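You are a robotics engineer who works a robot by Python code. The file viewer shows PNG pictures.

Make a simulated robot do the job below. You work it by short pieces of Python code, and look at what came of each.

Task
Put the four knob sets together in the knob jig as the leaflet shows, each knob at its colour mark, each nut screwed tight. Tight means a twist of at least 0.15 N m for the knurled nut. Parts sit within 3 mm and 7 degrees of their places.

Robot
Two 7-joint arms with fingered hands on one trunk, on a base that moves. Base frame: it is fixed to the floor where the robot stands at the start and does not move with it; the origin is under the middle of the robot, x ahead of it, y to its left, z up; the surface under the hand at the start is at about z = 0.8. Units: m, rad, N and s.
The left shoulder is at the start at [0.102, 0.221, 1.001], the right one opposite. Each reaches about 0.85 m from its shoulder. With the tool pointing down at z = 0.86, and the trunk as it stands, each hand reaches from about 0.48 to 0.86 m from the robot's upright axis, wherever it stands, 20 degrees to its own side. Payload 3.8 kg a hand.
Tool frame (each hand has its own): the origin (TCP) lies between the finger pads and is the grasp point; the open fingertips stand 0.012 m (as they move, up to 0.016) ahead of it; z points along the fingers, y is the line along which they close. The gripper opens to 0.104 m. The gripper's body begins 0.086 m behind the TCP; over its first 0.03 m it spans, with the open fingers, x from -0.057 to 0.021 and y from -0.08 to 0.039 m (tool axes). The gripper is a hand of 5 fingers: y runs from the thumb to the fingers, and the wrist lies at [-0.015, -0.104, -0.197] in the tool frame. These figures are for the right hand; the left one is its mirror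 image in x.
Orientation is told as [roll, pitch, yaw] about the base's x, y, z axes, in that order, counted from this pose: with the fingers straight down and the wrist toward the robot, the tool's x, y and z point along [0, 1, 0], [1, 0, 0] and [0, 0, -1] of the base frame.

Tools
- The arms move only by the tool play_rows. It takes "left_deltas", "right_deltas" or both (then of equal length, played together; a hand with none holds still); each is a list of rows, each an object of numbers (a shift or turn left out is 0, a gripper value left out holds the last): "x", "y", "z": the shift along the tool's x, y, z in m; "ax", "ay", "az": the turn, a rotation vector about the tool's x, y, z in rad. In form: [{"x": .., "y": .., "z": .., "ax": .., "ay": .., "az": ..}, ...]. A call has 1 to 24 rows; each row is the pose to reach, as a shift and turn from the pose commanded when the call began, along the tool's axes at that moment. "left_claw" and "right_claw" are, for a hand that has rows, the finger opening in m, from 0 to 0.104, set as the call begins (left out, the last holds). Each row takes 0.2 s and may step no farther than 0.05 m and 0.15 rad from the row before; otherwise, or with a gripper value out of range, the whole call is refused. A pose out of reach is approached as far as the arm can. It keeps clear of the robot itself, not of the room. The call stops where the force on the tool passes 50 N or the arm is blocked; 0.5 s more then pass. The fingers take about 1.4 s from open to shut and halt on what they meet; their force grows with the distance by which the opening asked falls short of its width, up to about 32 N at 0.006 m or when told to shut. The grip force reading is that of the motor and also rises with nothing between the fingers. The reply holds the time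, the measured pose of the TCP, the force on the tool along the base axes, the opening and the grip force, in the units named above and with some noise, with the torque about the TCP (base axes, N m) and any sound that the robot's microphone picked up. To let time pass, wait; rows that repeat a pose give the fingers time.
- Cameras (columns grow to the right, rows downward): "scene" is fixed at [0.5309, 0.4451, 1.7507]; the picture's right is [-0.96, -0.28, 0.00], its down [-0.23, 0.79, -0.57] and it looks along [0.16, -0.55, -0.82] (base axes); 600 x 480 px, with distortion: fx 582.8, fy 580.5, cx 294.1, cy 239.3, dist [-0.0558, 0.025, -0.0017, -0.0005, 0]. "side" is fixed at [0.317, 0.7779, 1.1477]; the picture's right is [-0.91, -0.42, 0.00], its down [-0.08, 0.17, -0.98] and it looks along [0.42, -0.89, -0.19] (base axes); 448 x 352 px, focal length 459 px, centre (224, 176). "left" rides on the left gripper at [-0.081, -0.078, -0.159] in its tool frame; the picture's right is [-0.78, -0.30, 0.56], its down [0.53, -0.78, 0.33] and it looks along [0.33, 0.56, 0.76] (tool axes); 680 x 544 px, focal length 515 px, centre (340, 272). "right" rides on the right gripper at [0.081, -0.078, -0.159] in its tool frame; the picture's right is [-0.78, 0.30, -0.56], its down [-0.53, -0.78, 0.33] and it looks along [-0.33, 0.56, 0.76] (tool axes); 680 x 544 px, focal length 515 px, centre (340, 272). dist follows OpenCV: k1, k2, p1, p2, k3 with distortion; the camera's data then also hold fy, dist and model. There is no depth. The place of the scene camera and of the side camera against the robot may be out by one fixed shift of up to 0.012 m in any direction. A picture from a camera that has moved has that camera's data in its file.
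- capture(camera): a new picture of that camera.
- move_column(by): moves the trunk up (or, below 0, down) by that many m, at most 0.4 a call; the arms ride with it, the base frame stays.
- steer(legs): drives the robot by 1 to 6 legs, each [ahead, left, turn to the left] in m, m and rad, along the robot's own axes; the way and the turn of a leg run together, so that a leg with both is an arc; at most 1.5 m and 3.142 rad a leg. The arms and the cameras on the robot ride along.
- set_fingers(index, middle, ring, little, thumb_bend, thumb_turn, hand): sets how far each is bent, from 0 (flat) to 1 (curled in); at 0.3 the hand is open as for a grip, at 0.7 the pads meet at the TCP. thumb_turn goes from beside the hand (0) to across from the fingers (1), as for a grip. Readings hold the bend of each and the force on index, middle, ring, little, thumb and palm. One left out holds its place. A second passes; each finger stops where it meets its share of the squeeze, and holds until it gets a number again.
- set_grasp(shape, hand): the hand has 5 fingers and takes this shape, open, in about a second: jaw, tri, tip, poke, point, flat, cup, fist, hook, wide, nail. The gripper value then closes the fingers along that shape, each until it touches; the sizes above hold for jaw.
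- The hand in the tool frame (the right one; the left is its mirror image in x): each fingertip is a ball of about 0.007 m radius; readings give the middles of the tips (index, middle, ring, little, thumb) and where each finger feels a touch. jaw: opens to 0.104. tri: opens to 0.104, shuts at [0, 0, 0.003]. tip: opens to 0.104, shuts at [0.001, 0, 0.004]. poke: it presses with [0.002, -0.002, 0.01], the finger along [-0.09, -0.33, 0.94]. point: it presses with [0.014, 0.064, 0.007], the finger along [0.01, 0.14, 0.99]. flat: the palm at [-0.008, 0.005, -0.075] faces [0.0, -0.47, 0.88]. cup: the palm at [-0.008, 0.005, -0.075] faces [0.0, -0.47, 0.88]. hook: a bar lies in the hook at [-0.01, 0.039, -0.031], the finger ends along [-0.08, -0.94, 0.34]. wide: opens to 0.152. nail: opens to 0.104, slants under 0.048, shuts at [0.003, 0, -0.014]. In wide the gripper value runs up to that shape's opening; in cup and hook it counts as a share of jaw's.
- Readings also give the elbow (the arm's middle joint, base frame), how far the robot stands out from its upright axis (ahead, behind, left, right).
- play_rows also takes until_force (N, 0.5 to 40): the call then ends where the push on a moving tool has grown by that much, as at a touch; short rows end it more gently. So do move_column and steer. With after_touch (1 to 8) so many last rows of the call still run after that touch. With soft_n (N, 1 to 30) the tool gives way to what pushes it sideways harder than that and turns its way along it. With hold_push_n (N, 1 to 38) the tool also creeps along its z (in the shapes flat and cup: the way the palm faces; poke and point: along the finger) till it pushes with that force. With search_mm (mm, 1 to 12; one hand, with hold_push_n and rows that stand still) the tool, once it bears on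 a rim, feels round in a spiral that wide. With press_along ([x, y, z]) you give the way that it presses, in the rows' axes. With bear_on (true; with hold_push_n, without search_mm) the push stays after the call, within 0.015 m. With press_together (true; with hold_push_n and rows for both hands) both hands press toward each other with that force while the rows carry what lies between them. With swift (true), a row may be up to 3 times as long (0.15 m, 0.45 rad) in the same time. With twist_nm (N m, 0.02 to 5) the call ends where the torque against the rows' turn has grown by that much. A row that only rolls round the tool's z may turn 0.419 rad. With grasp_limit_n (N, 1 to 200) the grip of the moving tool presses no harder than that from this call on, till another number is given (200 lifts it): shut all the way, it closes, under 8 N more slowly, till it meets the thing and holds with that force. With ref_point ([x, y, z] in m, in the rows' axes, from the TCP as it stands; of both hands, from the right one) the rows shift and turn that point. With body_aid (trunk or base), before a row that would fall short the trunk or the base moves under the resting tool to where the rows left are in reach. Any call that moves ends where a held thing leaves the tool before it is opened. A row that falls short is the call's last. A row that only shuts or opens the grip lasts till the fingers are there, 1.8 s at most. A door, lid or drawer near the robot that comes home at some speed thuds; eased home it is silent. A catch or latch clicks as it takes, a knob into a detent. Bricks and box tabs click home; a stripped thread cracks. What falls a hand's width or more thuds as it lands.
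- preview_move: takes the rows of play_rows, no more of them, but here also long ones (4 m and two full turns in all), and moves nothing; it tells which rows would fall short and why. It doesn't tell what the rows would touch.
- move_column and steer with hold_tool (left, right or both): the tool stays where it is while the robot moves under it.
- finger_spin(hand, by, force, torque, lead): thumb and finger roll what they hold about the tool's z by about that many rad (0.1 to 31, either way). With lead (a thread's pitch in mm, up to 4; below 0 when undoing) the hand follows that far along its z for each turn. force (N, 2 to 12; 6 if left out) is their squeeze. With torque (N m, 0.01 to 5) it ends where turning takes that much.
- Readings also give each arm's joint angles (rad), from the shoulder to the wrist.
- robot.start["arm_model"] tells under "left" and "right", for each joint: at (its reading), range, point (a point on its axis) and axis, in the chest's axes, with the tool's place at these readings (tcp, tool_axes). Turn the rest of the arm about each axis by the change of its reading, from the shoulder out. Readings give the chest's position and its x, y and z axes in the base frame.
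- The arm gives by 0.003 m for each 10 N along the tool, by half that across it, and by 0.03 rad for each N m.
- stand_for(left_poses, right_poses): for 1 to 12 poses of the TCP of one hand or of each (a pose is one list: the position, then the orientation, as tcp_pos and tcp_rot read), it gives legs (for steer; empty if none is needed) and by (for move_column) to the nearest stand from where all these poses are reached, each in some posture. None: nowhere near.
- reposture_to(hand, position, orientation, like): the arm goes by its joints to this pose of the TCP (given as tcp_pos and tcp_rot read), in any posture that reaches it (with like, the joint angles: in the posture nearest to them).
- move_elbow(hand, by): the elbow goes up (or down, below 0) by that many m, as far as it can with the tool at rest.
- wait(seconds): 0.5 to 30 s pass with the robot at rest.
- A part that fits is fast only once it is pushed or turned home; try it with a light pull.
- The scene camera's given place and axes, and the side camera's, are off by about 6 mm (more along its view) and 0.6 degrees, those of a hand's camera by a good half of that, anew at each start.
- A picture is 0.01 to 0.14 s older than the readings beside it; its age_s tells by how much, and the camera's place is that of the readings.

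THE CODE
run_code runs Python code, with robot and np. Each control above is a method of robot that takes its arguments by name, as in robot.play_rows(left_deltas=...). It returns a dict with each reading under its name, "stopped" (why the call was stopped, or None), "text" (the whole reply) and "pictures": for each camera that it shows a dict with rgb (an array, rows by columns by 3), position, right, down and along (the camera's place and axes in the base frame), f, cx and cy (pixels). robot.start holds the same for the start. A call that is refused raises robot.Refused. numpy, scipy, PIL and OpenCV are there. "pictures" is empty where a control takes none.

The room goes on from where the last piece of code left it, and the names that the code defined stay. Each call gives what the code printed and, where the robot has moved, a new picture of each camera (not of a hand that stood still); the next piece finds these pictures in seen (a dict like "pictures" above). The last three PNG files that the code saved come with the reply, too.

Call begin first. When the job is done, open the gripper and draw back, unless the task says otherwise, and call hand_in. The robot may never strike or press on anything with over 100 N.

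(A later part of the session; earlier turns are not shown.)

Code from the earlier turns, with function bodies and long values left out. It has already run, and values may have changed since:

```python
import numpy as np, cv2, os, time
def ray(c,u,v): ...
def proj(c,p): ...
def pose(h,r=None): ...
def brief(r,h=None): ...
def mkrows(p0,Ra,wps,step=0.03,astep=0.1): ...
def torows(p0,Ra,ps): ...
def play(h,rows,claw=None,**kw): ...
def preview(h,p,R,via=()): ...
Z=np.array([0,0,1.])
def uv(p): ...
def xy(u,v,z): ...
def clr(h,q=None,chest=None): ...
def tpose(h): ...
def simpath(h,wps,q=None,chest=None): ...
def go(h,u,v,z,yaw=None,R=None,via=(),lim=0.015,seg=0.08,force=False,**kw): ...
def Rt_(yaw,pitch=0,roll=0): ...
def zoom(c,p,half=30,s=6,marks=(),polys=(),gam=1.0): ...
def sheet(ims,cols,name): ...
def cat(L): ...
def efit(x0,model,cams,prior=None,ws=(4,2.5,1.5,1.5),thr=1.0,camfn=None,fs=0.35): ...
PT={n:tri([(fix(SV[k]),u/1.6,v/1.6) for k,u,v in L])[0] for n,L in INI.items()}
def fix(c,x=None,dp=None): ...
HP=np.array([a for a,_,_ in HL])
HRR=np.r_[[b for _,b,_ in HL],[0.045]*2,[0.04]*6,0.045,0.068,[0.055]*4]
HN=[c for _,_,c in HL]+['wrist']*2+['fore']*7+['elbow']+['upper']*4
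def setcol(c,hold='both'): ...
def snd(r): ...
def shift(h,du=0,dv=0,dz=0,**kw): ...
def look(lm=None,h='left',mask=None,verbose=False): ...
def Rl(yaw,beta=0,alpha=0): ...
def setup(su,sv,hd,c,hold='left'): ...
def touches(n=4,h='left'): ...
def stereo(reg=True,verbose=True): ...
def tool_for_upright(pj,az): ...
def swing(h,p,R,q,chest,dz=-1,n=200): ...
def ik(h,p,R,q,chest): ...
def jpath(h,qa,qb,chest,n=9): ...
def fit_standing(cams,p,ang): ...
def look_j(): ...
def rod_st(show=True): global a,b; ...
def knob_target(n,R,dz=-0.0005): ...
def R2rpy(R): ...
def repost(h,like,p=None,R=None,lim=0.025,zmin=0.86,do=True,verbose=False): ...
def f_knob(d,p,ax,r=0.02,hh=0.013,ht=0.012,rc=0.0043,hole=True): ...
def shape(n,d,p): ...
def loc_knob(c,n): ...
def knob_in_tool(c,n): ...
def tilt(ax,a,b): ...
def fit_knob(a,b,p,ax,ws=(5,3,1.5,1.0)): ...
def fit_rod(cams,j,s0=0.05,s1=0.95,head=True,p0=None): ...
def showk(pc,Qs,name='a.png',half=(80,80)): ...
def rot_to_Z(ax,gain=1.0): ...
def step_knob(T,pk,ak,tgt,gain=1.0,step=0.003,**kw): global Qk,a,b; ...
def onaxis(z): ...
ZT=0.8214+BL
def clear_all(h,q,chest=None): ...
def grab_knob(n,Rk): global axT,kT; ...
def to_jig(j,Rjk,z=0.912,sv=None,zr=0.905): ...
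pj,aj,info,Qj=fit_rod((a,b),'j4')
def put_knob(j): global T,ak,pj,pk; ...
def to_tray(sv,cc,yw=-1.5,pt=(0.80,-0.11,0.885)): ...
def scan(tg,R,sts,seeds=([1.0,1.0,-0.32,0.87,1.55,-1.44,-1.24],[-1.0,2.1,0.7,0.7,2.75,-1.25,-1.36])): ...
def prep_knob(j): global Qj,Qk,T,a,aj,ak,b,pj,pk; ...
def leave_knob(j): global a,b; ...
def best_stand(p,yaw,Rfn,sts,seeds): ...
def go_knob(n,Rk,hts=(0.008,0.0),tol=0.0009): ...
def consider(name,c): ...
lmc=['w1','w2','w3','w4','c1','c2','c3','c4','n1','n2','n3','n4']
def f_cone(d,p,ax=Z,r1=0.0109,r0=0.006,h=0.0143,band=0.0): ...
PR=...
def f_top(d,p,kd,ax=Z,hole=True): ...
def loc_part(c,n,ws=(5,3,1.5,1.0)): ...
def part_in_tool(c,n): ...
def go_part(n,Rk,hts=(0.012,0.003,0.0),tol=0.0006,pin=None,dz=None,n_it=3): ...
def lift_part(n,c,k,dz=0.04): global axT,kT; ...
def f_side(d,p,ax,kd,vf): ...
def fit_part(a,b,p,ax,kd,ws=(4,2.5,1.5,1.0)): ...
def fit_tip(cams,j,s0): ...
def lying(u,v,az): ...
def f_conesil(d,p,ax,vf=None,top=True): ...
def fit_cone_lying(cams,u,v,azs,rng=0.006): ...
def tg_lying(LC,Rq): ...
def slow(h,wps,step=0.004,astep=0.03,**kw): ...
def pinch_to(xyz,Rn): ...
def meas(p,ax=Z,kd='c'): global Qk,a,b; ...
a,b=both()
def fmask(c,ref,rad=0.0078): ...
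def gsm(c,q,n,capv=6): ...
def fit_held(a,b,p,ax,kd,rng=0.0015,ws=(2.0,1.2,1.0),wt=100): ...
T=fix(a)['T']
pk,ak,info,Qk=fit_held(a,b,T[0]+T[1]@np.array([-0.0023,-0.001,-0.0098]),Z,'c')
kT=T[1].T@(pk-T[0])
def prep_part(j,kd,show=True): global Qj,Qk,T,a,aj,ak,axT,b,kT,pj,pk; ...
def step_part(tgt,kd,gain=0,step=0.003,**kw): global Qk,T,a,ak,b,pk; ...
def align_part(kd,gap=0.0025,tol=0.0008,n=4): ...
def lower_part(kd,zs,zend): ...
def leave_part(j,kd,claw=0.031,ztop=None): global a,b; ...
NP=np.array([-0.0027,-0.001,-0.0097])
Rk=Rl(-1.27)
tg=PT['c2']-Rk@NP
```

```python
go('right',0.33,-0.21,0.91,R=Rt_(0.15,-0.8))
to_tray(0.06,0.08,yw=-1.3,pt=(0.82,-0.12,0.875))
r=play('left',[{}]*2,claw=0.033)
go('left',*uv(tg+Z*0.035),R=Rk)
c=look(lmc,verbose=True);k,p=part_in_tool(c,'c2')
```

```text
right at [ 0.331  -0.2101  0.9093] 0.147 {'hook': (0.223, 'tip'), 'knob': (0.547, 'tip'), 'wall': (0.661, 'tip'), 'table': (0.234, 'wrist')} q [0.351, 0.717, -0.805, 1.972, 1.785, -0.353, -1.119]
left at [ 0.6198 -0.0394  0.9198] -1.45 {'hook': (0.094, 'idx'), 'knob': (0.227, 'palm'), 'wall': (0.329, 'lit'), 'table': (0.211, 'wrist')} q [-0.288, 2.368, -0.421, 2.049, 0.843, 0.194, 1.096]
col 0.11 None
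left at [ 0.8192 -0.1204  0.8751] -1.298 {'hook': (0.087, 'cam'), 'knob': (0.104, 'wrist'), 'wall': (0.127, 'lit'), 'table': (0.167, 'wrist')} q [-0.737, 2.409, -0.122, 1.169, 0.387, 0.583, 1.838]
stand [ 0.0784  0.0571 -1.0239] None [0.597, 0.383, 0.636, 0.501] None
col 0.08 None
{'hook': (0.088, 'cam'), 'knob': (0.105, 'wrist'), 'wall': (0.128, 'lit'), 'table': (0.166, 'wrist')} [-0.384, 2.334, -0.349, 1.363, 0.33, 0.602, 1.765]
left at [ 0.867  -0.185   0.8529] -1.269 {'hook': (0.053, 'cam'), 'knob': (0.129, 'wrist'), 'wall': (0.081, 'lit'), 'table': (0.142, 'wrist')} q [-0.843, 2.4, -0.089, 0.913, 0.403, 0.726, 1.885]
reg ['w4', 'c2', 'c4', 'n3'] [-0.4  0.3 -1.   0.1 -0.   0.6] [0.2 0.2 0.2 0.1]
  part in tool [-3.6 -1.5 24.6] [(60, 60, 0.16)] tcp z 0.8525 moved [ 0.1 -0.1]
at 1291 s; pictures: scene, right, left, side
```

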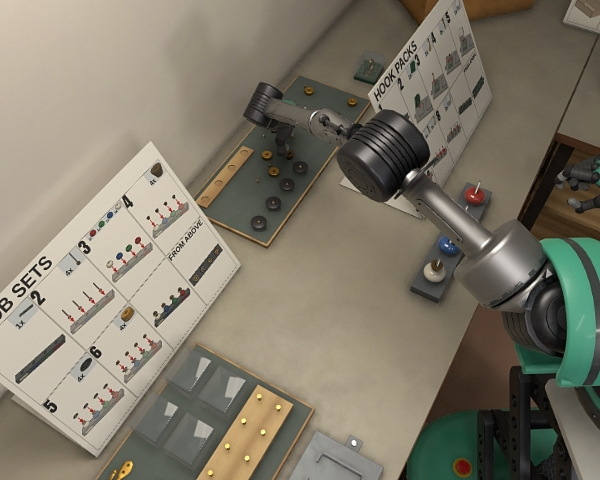

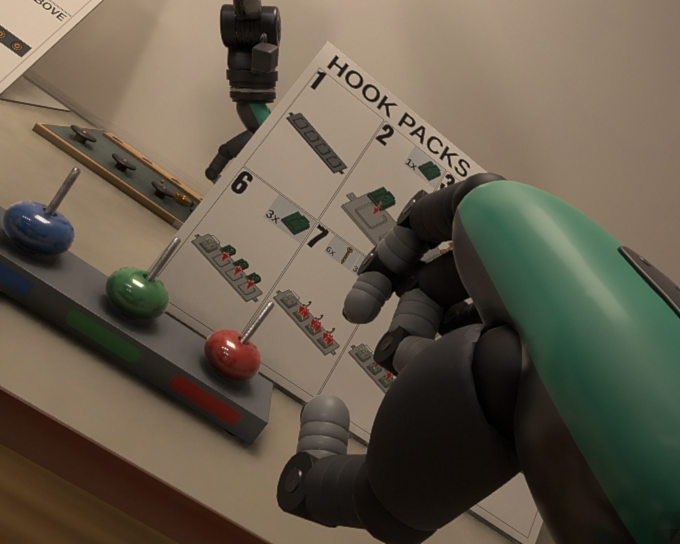

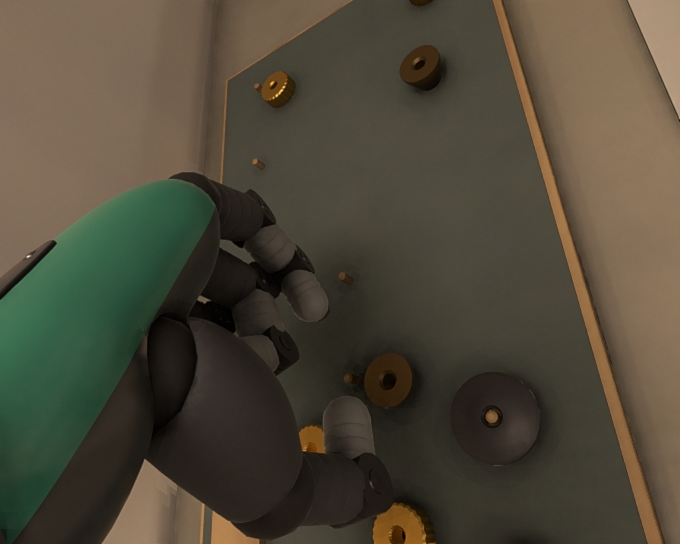

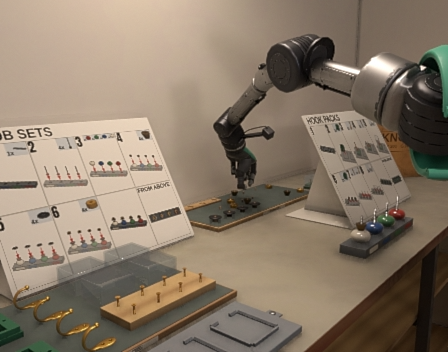

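```python
NP=np.array([-0.0027,-0.001,-0.0099])
ok,c,p=go_part('c2',Rk,pin=NP,dz=0);print(ok)
k=fix(c)['T'][1].T@(p-fix(c)['T'][0])
ims=[zoom(c,p,half=60,s=6,gam=0.6)]
if ok:
    r=play('left',[{}]*3,claw=0.0,grasp_limit_n=4);snd(r);touches(2)
    c2=look();ims.append(zoom(c2,p,half=60,s=6,gam=0.6))
sheet(ims,2,'a.png')
```

```text
part in tool [-3.5 -1.4 24.7] [(60, 60, 0.19)] tcp z 0.8525 moved [0.1 0. ]
  part in tool [-3.8 -0.8  1.5] [(57, 60, 0.19)] tcp z 0.828 moved [ 0.1 -0.1]
  part in tool [-2.6 -1.7 -6.2] [(57, 60, 0.19)] tcp z 0.8204 moved [ 0.1 -0. ]
  part in tool [ -2.8  -0.4 -10.4] [(56, 60, 0.18)] tcp z 0.8158 moved [ 0.1 -0. ]
True
  touch [[-3.6, 10.1, -7.0], [-1.6, -12.0, -7.0]] ff 6.1 5.6 w 0.0143 tips [[-2.5, 14.2, -13.4], [-2.6, -16.7, -13.9]] F [0.41 0.26 2.46] z 0.8174
at 1300 s; pictures: scene, left, side, a.png
```

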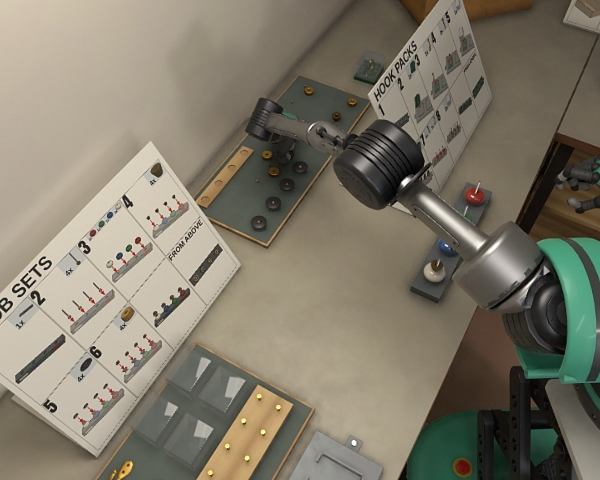

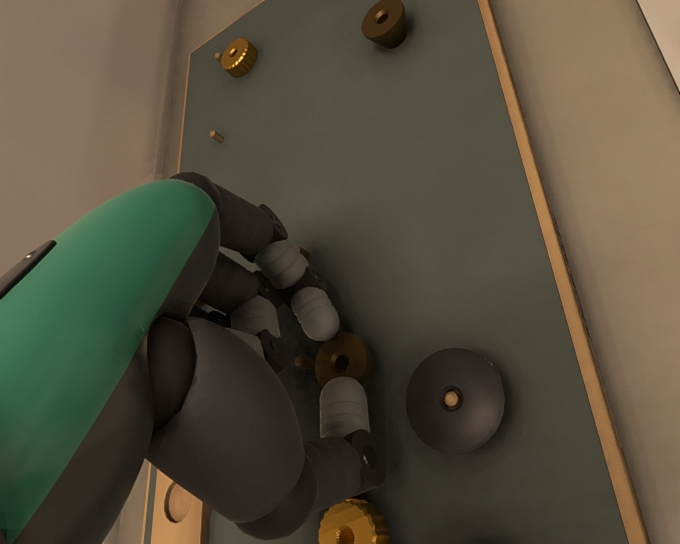

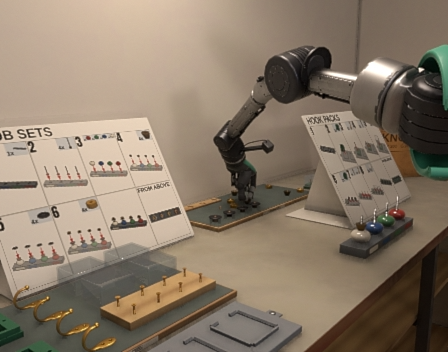

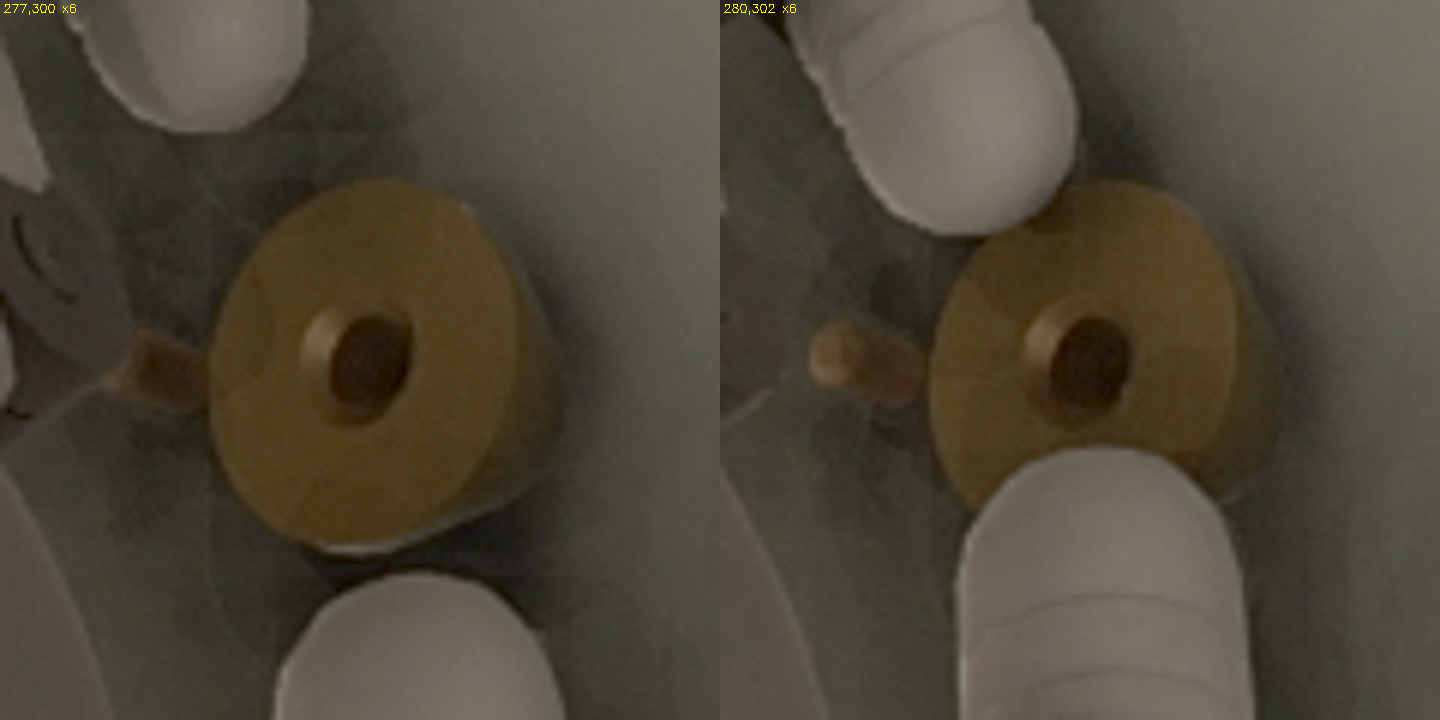

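```python
def sgo(h,wps,step=0.006,astep=0.035,lim=0.015,n=12,held=True,**kw):
    """slow table-frame move with clearance checks; wps=[((u,v,z),R)]"""
    wps=[(xy(*w),R) for w,R in wps]
    q,worst,emax=simpath(h,wps)
    if min(worst['hook'][0],worst['knob'][0],worst['wall'][0]+0.012,worst['table'][0])<lim: raise RuntimeError(f'clearance {worst} {emax}')
    pv=preview(h,*wps[-1],via=wps[:-1])
    if not pv.startswith('every row'): raise RuntimeError(pv)
    p0,Ra=pose(h);ps=mkrows(p0,Ra,wps,step,astep)
    if min(worst['hook'][0],worst['knob'][0])>0.06:n=24
    while ps:
        p0,Ra=pose(h);r=play(h,torows(p0,Ra,ps[:n]),**kw);ps=ps[n:];snd(r);cl=clr(h)
        if r['stopped']: brief(r,h);raise RuntimeError('stopped '+str(r['stopped']))
        if held and r[h+'_finger forces'][0]<1.5: brief(r,h);raise RuntimeError('grip lost?')
        if ps and min(cl['hook'][0],cl['knob'][0],cl['table'][0])<lim: raise RuntimeError(f'real clearance {cl}')
    tp,yw=tpose(h);print(h,'at',np.round(tp,4),round(yw,3),cl['hook'],'q',r[h+'_joint angles'],'ff',r[h+'_finger forces'][0],'w',r[h+'_width'])
def carry(j,z=0.891,Rj=None,sv=None):
    Rj=Rl(-1.5) if Rj is None else Rj
    u,v=uv(PT[j])[:2];sv={'j1':0.12,'j2':0.10,'j3':0.08,'j4':0.06}[j] if sv is None else sv
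    sgo('left',[((0.75,-0.065,0.86),Rl(-1.4))])
    setcol(0.14);setup(0.08,sv,-1.03,0.18);touches(1)
    o=uv(Rj@kT);zt=max(z,0.897)
    wps=[((0.70,-0.04,0.86),Rj),((0.59,-0.04,0.875),Rj),((0.54,-0.055,zt+0.008),Rj)]+([((0.478,-0.11,zt+0.008),Rj)] if v<-0.13 else [])+[((u-o[0]+0.001,v-o[1],zt+0.004),Rj)]
    sgo('left',wps);shift('left',dz=z-zt-0.004,step=0.003,until_force=1.5);touches(1)
    go('right',0.355,v-0.087,0.905,R=Rt_(0.15,-0.8))
print(lift_part('c2',c,np.array([-0.0028,-0.0009,-0.0092]),dz=0.035))
c2=look();sheet([zoom(c2,pose('left')[0]+Z*0.009,half=60,s=6,gam=0.6)],1,'b.png')
carry('j2')
prep_part('j2','c')
```

```text
touch [[-3.9, 9.8, -7.1], [-1.5, -12.0, -7.2]] ff 3.7 3.6 w 0.014 tips [[-2.5, 14.2, -13.4], [-2.9, -17.4, -14.5]] F [0.09 0.14 0.08] z 0.8528
True
left at [ 0.7491 -0.0649  0.8616] -1.393 (0.084, 'idx') q [-0.021, 2.292, -0.607, 1.724, 0.269, 0.501, 1.593] ff 3.8 w 0.014
col 0.14 None
stand [ 0.0817  0.1042 -1.0279] None [0.542, 0.353, 0.59, 0.496] None
col 0.18 None
  touch [[-3.4, 10.1, -7.3], [-1.8, -11.7, -7.4]] ff 3.6 3.5 w 0.014 tips [[-2.5, 14.2, -13.4], [-2.9, -17.4, -14.5]] F [ 0.04  0.37 -0.44] z 0.862
left at [ 0.4786 -0.1218  0.9017] -1.5 (0.086, 'lit') q [-0.497, 2.288, 0.016, 2.321, 0.401, -0.304, 1.6] ff 4.4 w 0.0128
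  touch [[-1.0, 7.9, -7.4], [-2.3, -11.9, -6.7]] ff 4.5 4.4 w 0.0128 tips [[-2.4, 13.4, -12.8], [-1.7, -17.6, -14.0]] F [-0.07 -0.21 -0.25] z 0.8918
right at [ 0.3565 -0.2049  0.9056] 0.148 {'hook': (0.2, 'tip'), 'knob': (0.523, 'tip'), 'wall': (0.637, 'tip'), 'table': (0.21, 'wrist')} q [0.436, 0.682, -0.946, 1.965, 1.618, -0.255, -0.951]
  reg left [-0.8  0.3  0.3  0.1 -0.1  0. ] [(91, 172, 0.23)]
  reg right [ 1.1 -1.2 -0.  -0.5  0.6 -0.5] [(67, 172, 0.29)]
part [ 0.4746 -0.1199  0.8995] [-0.056 -0.002  0.998] [(72, 112, 0.23), (21, 46, 0.53)] [-5.2 -1.4 -7.8]
rod tip [ 0.4757 -0.1213  0.8769] [ 0.009 -0.008  1.   ] [(28, 28, 0.07), (28, 28, 0.56)]
every row is in reach
left fin [-0.546, 2.262, 0.04, 2.307, 0.379, -0.321, 1.595]
at 1331 s; pictures: scene, right, left, side, b.png, a.png
```

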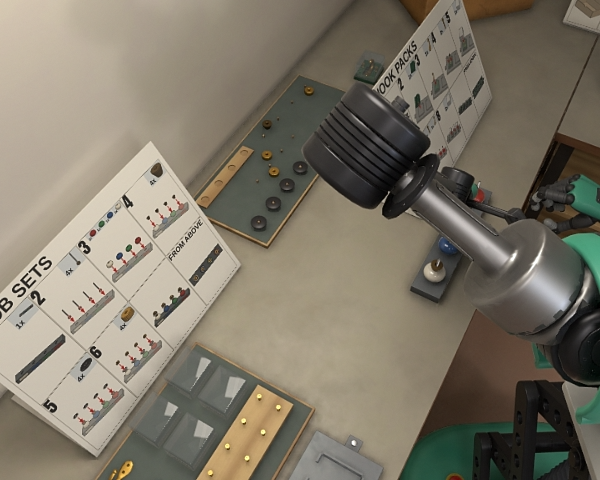

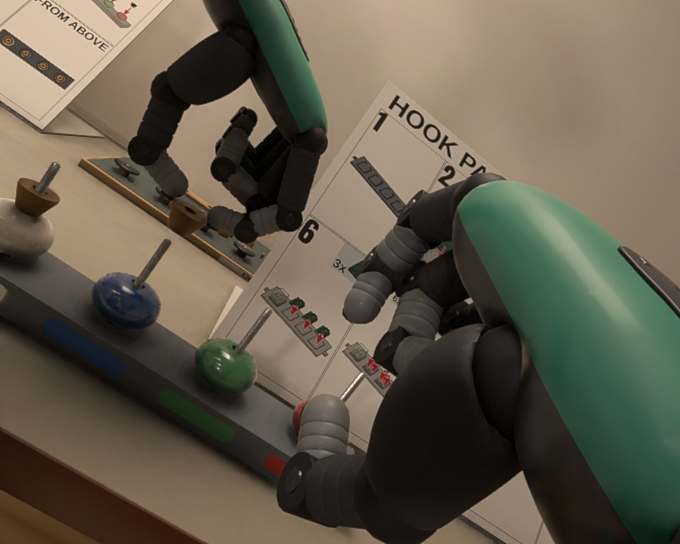

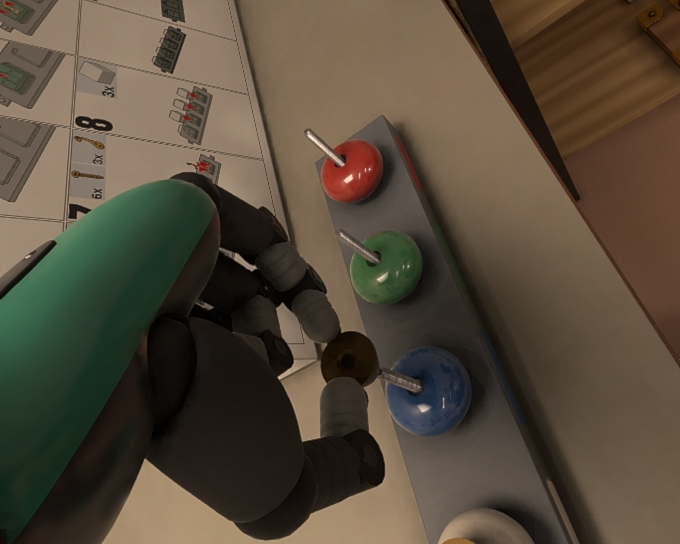

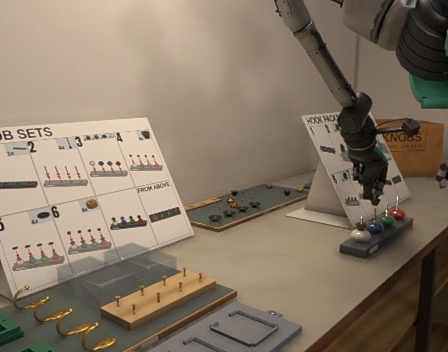

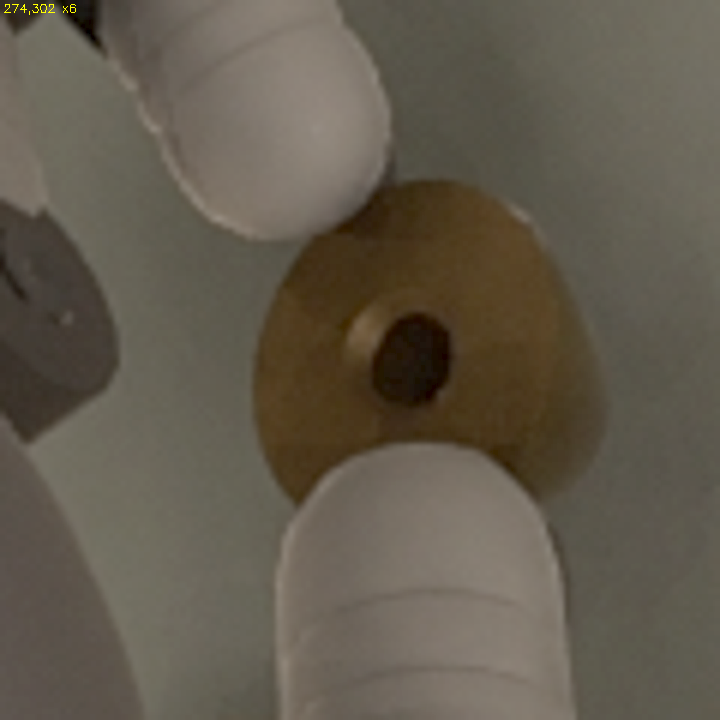

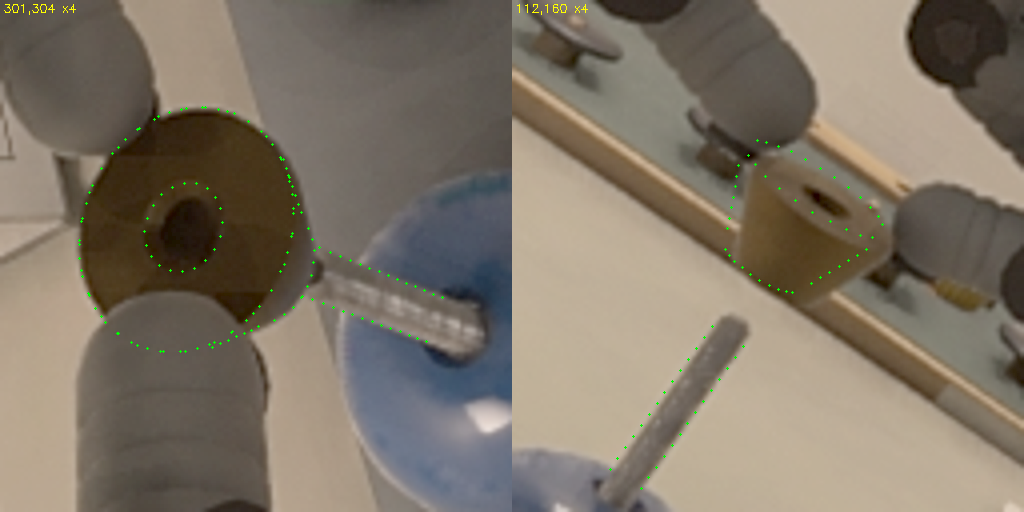

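```python
dl=pk-fix(a)['position'];dl/=np.linalg.norm(dl)
pk,ak,info,Qk=fit_held(a,b,pk+dl*0.0025,ak,'c',rng=0.0015);kT=T[1].T@(pk-T[0]);axT=T[1].T@ak
print('part',np.round(uv(pk),4),np.round(uv(ak),3),info,np.round(kT*1000,1))
sheet([zoom(b,pk,half=40,s=10,gam=0.6,polys=[Qk[1]]),zoom(b,pk,half=40,s=10,gam=0.6),zoom(a,pk,half=40,s=10,gam=0.6,polys=[Qk[0]])],3,'a.png')
```

```text
part [ 0.475  -0.1203  0.8985] [-0.089 -0.021  0.996] [(72, 112, 0.3), (31, 46, 0.4)] [-4.9 -0.9 -6.8]
at 1331 s; pictures: none, as the robot has not moved
```

```python
import os;print(os.getcwd())
sheet([zoom(b,pk,half=40,s=10,gam=0.6,polys=[Qk[1]]),zoom(b,pk,half=40,s=10,gam=0.6)],2,'c.png')
```

```text
/workdir/runs/start0
at 1331 s; pictures: c.png
```

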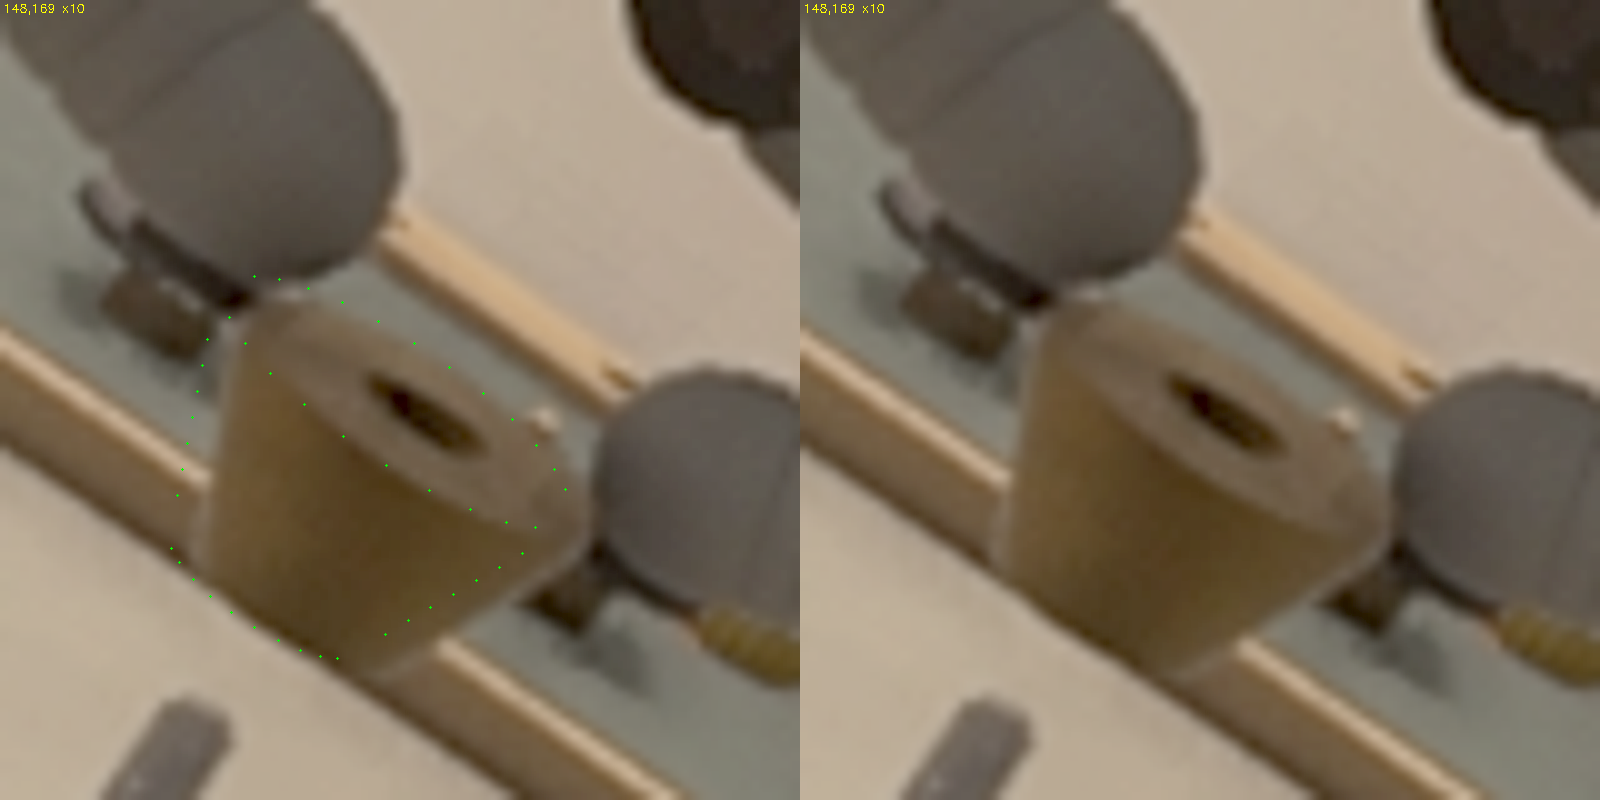

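```python
def tri2(ds,qs):
    A=np.zeros((3,3));B=np.zeros(3)
    for d,q in zip(ds,qs):
        o,v=ray(d,*q);v=v/np.linalg.norm(v);M=np.eye(3)-np.outer(v,v);A+=M;B+=M@o
    return np.linalg.solve(A,B)
def fit_held(a,b,p,ax,kd,rng=0.0025,ws=(1.8,1.2,1.0),wt=150):
    cs=[fmask(a,a),fmask(b,a)];ds=[fix(c) for c in cs];vf=(np.array(ds[1]['position']),p,ax)
    def mod(pp,aa,d,k):
        if k==0:
            if kd=='c':return cat([f_top(d,pp,kd,aa),f_conesil(d,pp,aa,(p,ax))])
            return f_top(d,pp,kd,aa)
        return f_side(d,pp,aa,kd,vf)
    qs=[]
    for k,(c,d) in enumerate(zip(cs,ds)):
        q,n=mod(p,ax,d,k);m=max(2.5,rng*d['f']/np.linalg.norm(p-d['position']));g=np.arange(-m,m+1e-6,0.5)
        sc=np.array([[gsm(c,q+[dx,dy],n) for dy in g] for dx in g]);i,j=np.unravel_index(sc.argmax(),sc.shape)
        qs.append(proj(d,p)+[g[i],g[j]])
    p1=tri2(ds,qs);res=[q-proj(d,p1) for d,q in zip(ds,qs)]
    dl=p1-ds[0]['position'];dl/=np.linalg.norm(dl);ep=proj(ds[1],p1+dl*0.001)-proj(ds[1],p1);en=np.array([-ep[1],ep[0]])/np.linalg.norm(ep)
    def m(x,d,k):
        q,n=mod(p1+x[:3],tilt(ax,x[3],x[4]),d,k);return q+res[k]+(en*x[5]*1000 if k else 0),n
    x,info,sd=efit(np.zeros(6),m,cs,ws=ws,prior=lambda x:x*np.array([30,30,30,wt,wt,100]))
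    info.append(round(float(res[1]@en*1.6+x[5]*1000),1))
    return p1+x[:3],tilt(ax,x[3],x[4]),info,[m(x,d,k)[0] for k,d in enumerate(ds)]
pk,ak,info,Qk=fit_held(a,b,pk,ak,'c');kT=T[1].T@(pk-T[0]);axT=T[1].T@ak
print('part',np.round(uv(pk),4),np.round(uv(ak),3),info,np.round(kT*1000,1))
sheet([zoom(b,pk-Z*0.012,half=50,s=8,gam=0.6,polys=[Qk[1],Qj[1]]),zoom(a,pk-Z*0.012,half=50,s=8,gam=0.6,polys=[Qk[0],Qj[0]])],2,'d.png')
```

```text
part [ 0.4757 -0.1214  0.8981] [-0.085 -0.01   0.996] [(75, 112, 0.44), (40, 46, 0.23), -2.4] [-4.3  0.2 -6.3]
at 1331 s; pictures: d.png
```

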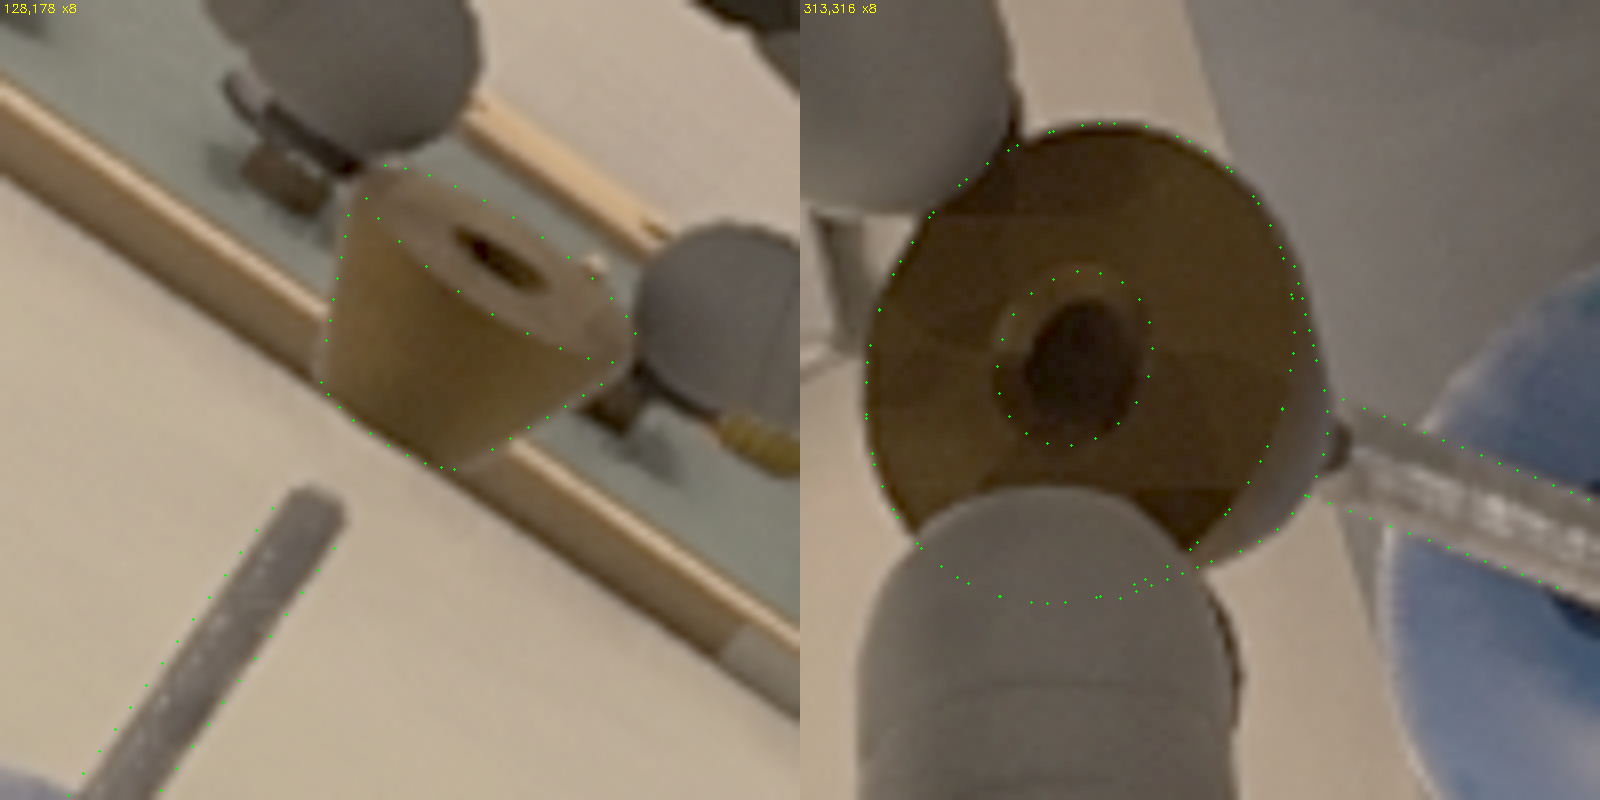

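```python
prep_part('j2','c',show=False)
print(align_part('c'));touches(1)
pj2,aj,info,Qj=fit_tip((a,b),'j2',0.47);print(uv(pj2),info)
showk(pk-Z*0.008,(Qk,Qj),half=(64,64))
```

```text
reg left [-0.8  0.3  0.4  0.6 -0.4 -0. ] [(95, 172, 0.25)]
  reg right [ 0.9  0.4  0.1  0.7 -0.3 -0.3] [(68, 172, 0.22)]
part [ 0.4752 -0.1215  0.8985] [-0.074 -0.084  0.994] [(78, 112, 0.31), (43, 46, 0.21), -0.2] [-4.7  0.2 -6.7]
rod tip [ 0.4743 -0.12    0.8769] [0.005 0.003 1.   ] [(27, 28, 0.23), (27, 28, 0.33)]
every row is in reach
left fin [-0.546, 2.262, 0.04, 2.307, 0.379, -0.321, 1.595]
  F [0.6, -0.1, 0.3] bottom-axis [-0.8  0.2] top z 0.8937 axis [-0.033  0.02 ] [(66, 112, 0.22), (40, 46, 0.18), -0.5] in tool [-5.  -0.4 -6.9]
  F [0.6, -0.1, -0.3] bottom-axis [ 0.2 -0.4] top z 0.893 axis [-0.011  0.024] [(70, 112, 0.19), (43, 46, 0.22), -0.5] in tool [-5.1 -0.9 -7. ]
True
  touch [[-2.1, 8.4, -5.8], [-3.7, -12.1, -7.6]] ff 4.8 4.6 w 0.0122 tips [[-2.4, 13.3, -12.0], [-3.4, -17.1, -14.1]] F [-0.39  0.24  0.02] z 0.8855
[ 0.4738 -0.1201  0.8769] [(23, 28, 0.25), (27, 28, 0.27)]
at 1335 s; pictures: scene, left, side, a.png
```

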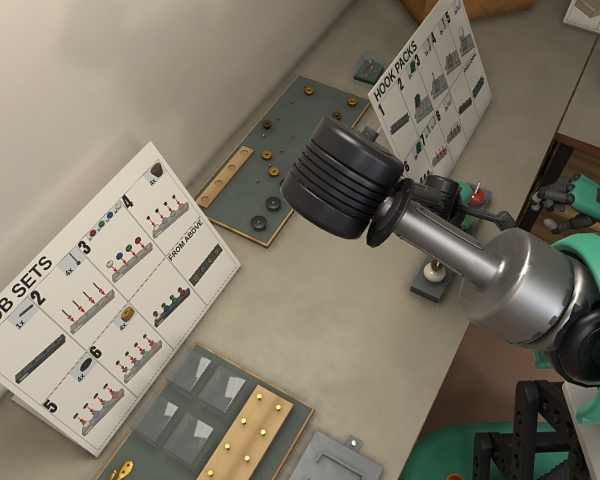

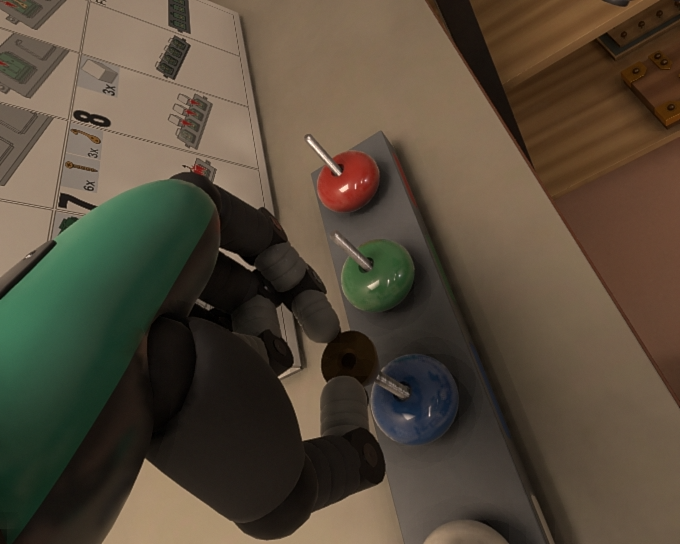

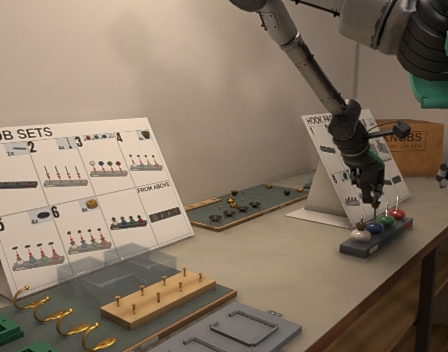

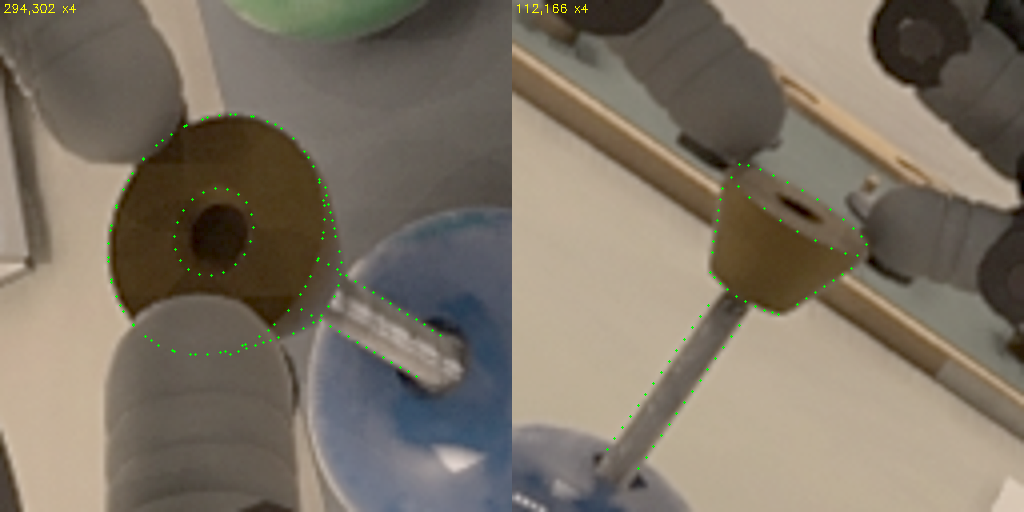

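```python
ok=lower_part('c',(0.873,0.863),0.860);touches(1)
showk(pk-Z*0.004,(Qk,),half=(64,64))
if ok and pk[2]<0.862:leave_part('j2','c',ztop=0.86)
```

```text
F [-0.3, -0.2, -0.8] bottom-axis [ 0.6 -0.5] top z 0.8822 axis [-0.02   0.039] [(73, 112, 0.22), (35, 46, 0.26), -2.8] in tool [-4.4  0.4 -6. ]
  F [-0.6, -0.2, -0.2] bottom-axis [-0.7  0. ] top z 0.8739 axis [-0.005  0.026] [(68, 112, 0.2), (41, 46, 0.19), 0.8] in tool [-5.2 -1.1 -7.2]
  F [0.7, 0.2, -0.5] bottom-axis [ 0.2 -0.8] top z 0.8627 axis [-0.009  0.026] [(62, 112, 0.37), (39, 46, 0.22), -0.8] in tool [-4.6 -0.1 -6.2]
STOP stopped in row 4 (left hand): the force on the tool changed by as much as was asked; the commanded pose now lies on the row's line, as far along as the tool got
  F [0.2, 0.2, -0.2] bottom-axis [ 0.  -0.7] top z 0.8596 axis [0.007 0.026] [(65, 112, 0.46), (40, 46, 0.24), -1.1] in tool [-4.6  0.1 -6.2]
  touch [[-3.1, 9.9, -5.5], [-2.4, -11.4, -7.0]] ff 5.1 5.0 w 0.0122 tips [[-3.9, 12.5, -13.1], [-3.4, -17.1, -14.1]] F [0.02 0.05 1.23] z 0.8521
placed [-0.4 -0.8] top z 0.8602 [-0.002 -0.035  0.999] [(56, 60, 0.27), (37, 46, 0.44)]
at 1351 s; pictures: scene, left, side, a.png, b.png
```

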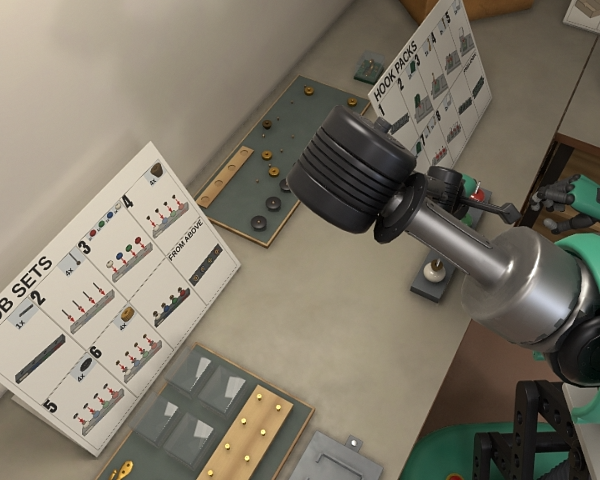

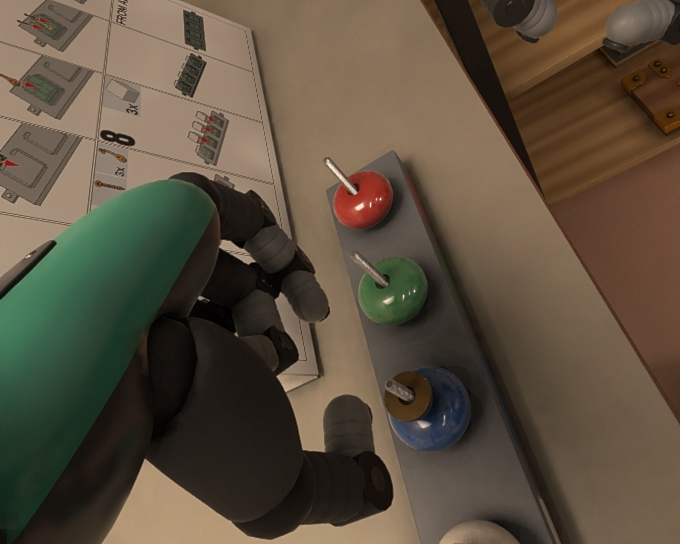

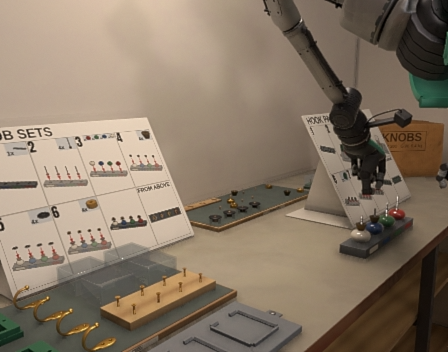

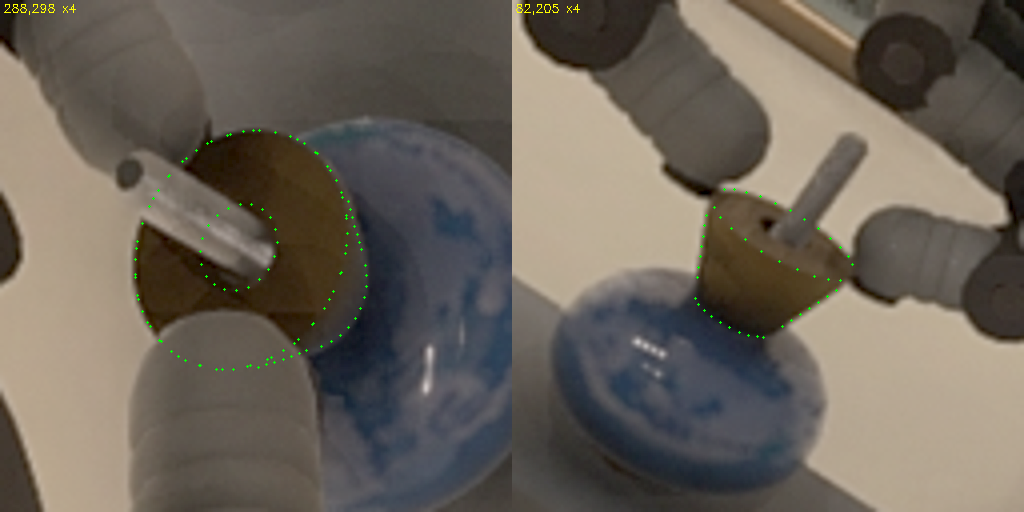

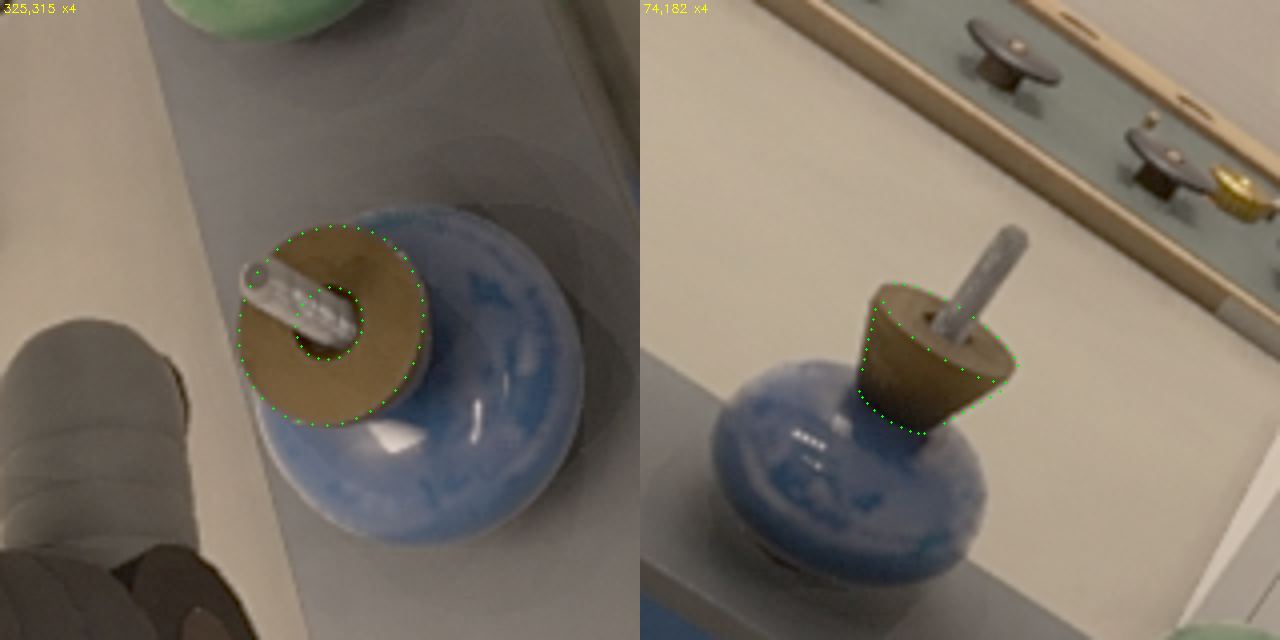

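```python
for yw in (-0.12,-0.4):
    Rk=Rl(yw);tg=PT['c3']-Rk@NP;print('yaw',yw)
    scan(tg,Rk,[(0.08,v,-1.03,c) for v in (0.0,-0.06) for c in (0.03,0.08)],seeds=([1.0,1.0,-0.32,0.87,1.55,-1.44,-1.24],[-0.84,2.4,-0.09,0.9,0.4,0.73,1.9]))
print(HP,HRR,HN)
```

```text
yaw -0.12
(0.08, 0.0, -1.03, 0.03) [([1.46, 0.95, -0.8, 0.82, 0.7, -1.21, 0.7], 0.0, (0.047, 'fore'), (0.014, 'idx'), 0.062), ([-0.84, 2.57, -0.75, 1.1, 0.66, 0.46, 3.0], 0.205, (0.073, 'fore'), (0.017, 'palm'), 0.053)]
(0.08, 0.0, -1.03, 0.08) [([1.35, 0.78, -0.64, 0.58, 0.54, -1.07, 0.63], 0.0, (0.03, 'fore'), (0.014, 'idx'), 0.094), ([-1.09, 2.57, -0.78, 0.95, 0.79, 0.47, 3.0], 0.217, (0.08, 'fore'), (0.008, 'palm'), 0.081)]
(0.08, -0.06, -1.03, 0.03) [([-0.63, 2.14, 0.31, 1.03, 1.73, -0.72, 0.9], 0.0, (0.038, 'fore'), (0.014, 'idx'), 0.11), ([-0.76, 2.57, -0.71, 1.11, 0.55, 0.42, 3.0], 0.117, (0.016, 'fore'), (0.012, 'palm'), 0.074)]
(0.08, -0.06, -1.03, 0.08) [([1.06, 0.9, -0.29, 0.87, 0.47, -1.17, 0.57], 0.0, (0.028, 'fore'), (0.014, 'idx'), 0.066), ([-1.02, 2.57, -0.69, 0.96, 0.67, 0.42, 3.0], 0.117, (0.018, 'fore'), (0.006, 'palm'), 0.092)]
yaw -0.4
(0.08, 0.0, -1.03, 0.03) [([1.41, 0.98, -0.7, 0.82, 0.85, -1.12, 0.35], 0.0, (0.066, 'fore'), (0.006, 'lit'), 0.058), ([-0.81, 2.57, -0.38, 0.82, 0.21, 0.51, 3.0], 0.02, (0.024, 'fore'), (0.001, 'lit'), 0.112)]
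(0.08, 0.0, -1.03, 0.08) [([1.35, 0.85, -0.7, 0.58, 0.81, -0.97, 0.28], 0.0, (0.054, 'fore'), (0.006, 'lit'), 0.101), ([-1.14, 2.57, -0.35, 0.58, 0.33, 0.54, 3.0], 0.019, (0.022, 'fore'), (-0.0, 'lit'), 0.115)]
(0.08, -0.06, -1.03, 0.03) [([1.22, 1.16, -0.61, 1.0, 0.96, -1.11, 0.35], 0.0, (0.066, 'fore'), (0.006, 'lit'), 0.057), ([-0.69, 2.57, -0.51, 1.0, 0.43, 0.45, 2.75], 0.001, (0.002, 'fore'), (0.006, 'lit'), 0.114)]
(0.08, -0.06, -1.03, 0.08) [([1.16, 1.06, -0.66, 0.84, 0.94, -0.99, 0.32], 0.0, (0.059, 'fore'), (0.006, 'lit'), 0.096), ([-0.98, 2.56, -0.47, 0.84, 0.59, 0.44, 2.71], 0.0, (0.001, 'fore'), (0.006, 'lit'), 0.114)]
[[ 0.     0.012 -0.003]
 [ 0.    -0.015 -0.003]
 [ 0.     0.028 -0.03 ]
 [ 0.     0.028 -0.06 ]
 [-0.04   0.015 -0.065]
 [ 0.    -0.04  -0.04 ]
 [-0.015  0.    -0.095]
 [-0.015 -0.035 -0.115]
 [-0.015 -0.07  -0.15 ]
 [ 0.085 -0.084 -0.17 ]
 [ 0.04  -0.085 -0.17 ]] [0.014 0.014 0.014 0.016 0.022 0.02  0.042 0.046 0.047 0.028 0.02  0.045 0.045 0.04  0.04  0.04  0.04  0.04  0.04  0.045 0.068 0.055 0.055 0.055 0.055] ['tip', 'tip', 'idx', 'idx', 'lit', 'thb', 'palm', 'palm', 'body', 'cam', 'cam', 'wrist', 'wrist', 'fore', 'fore', 'fore', 'fore', 'fore', 'fore', 'fore', 'elbow', 'upper', 'upper', 'upper', 'upper']
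at 1351 s; pictures: none, as the robot has not moved
```

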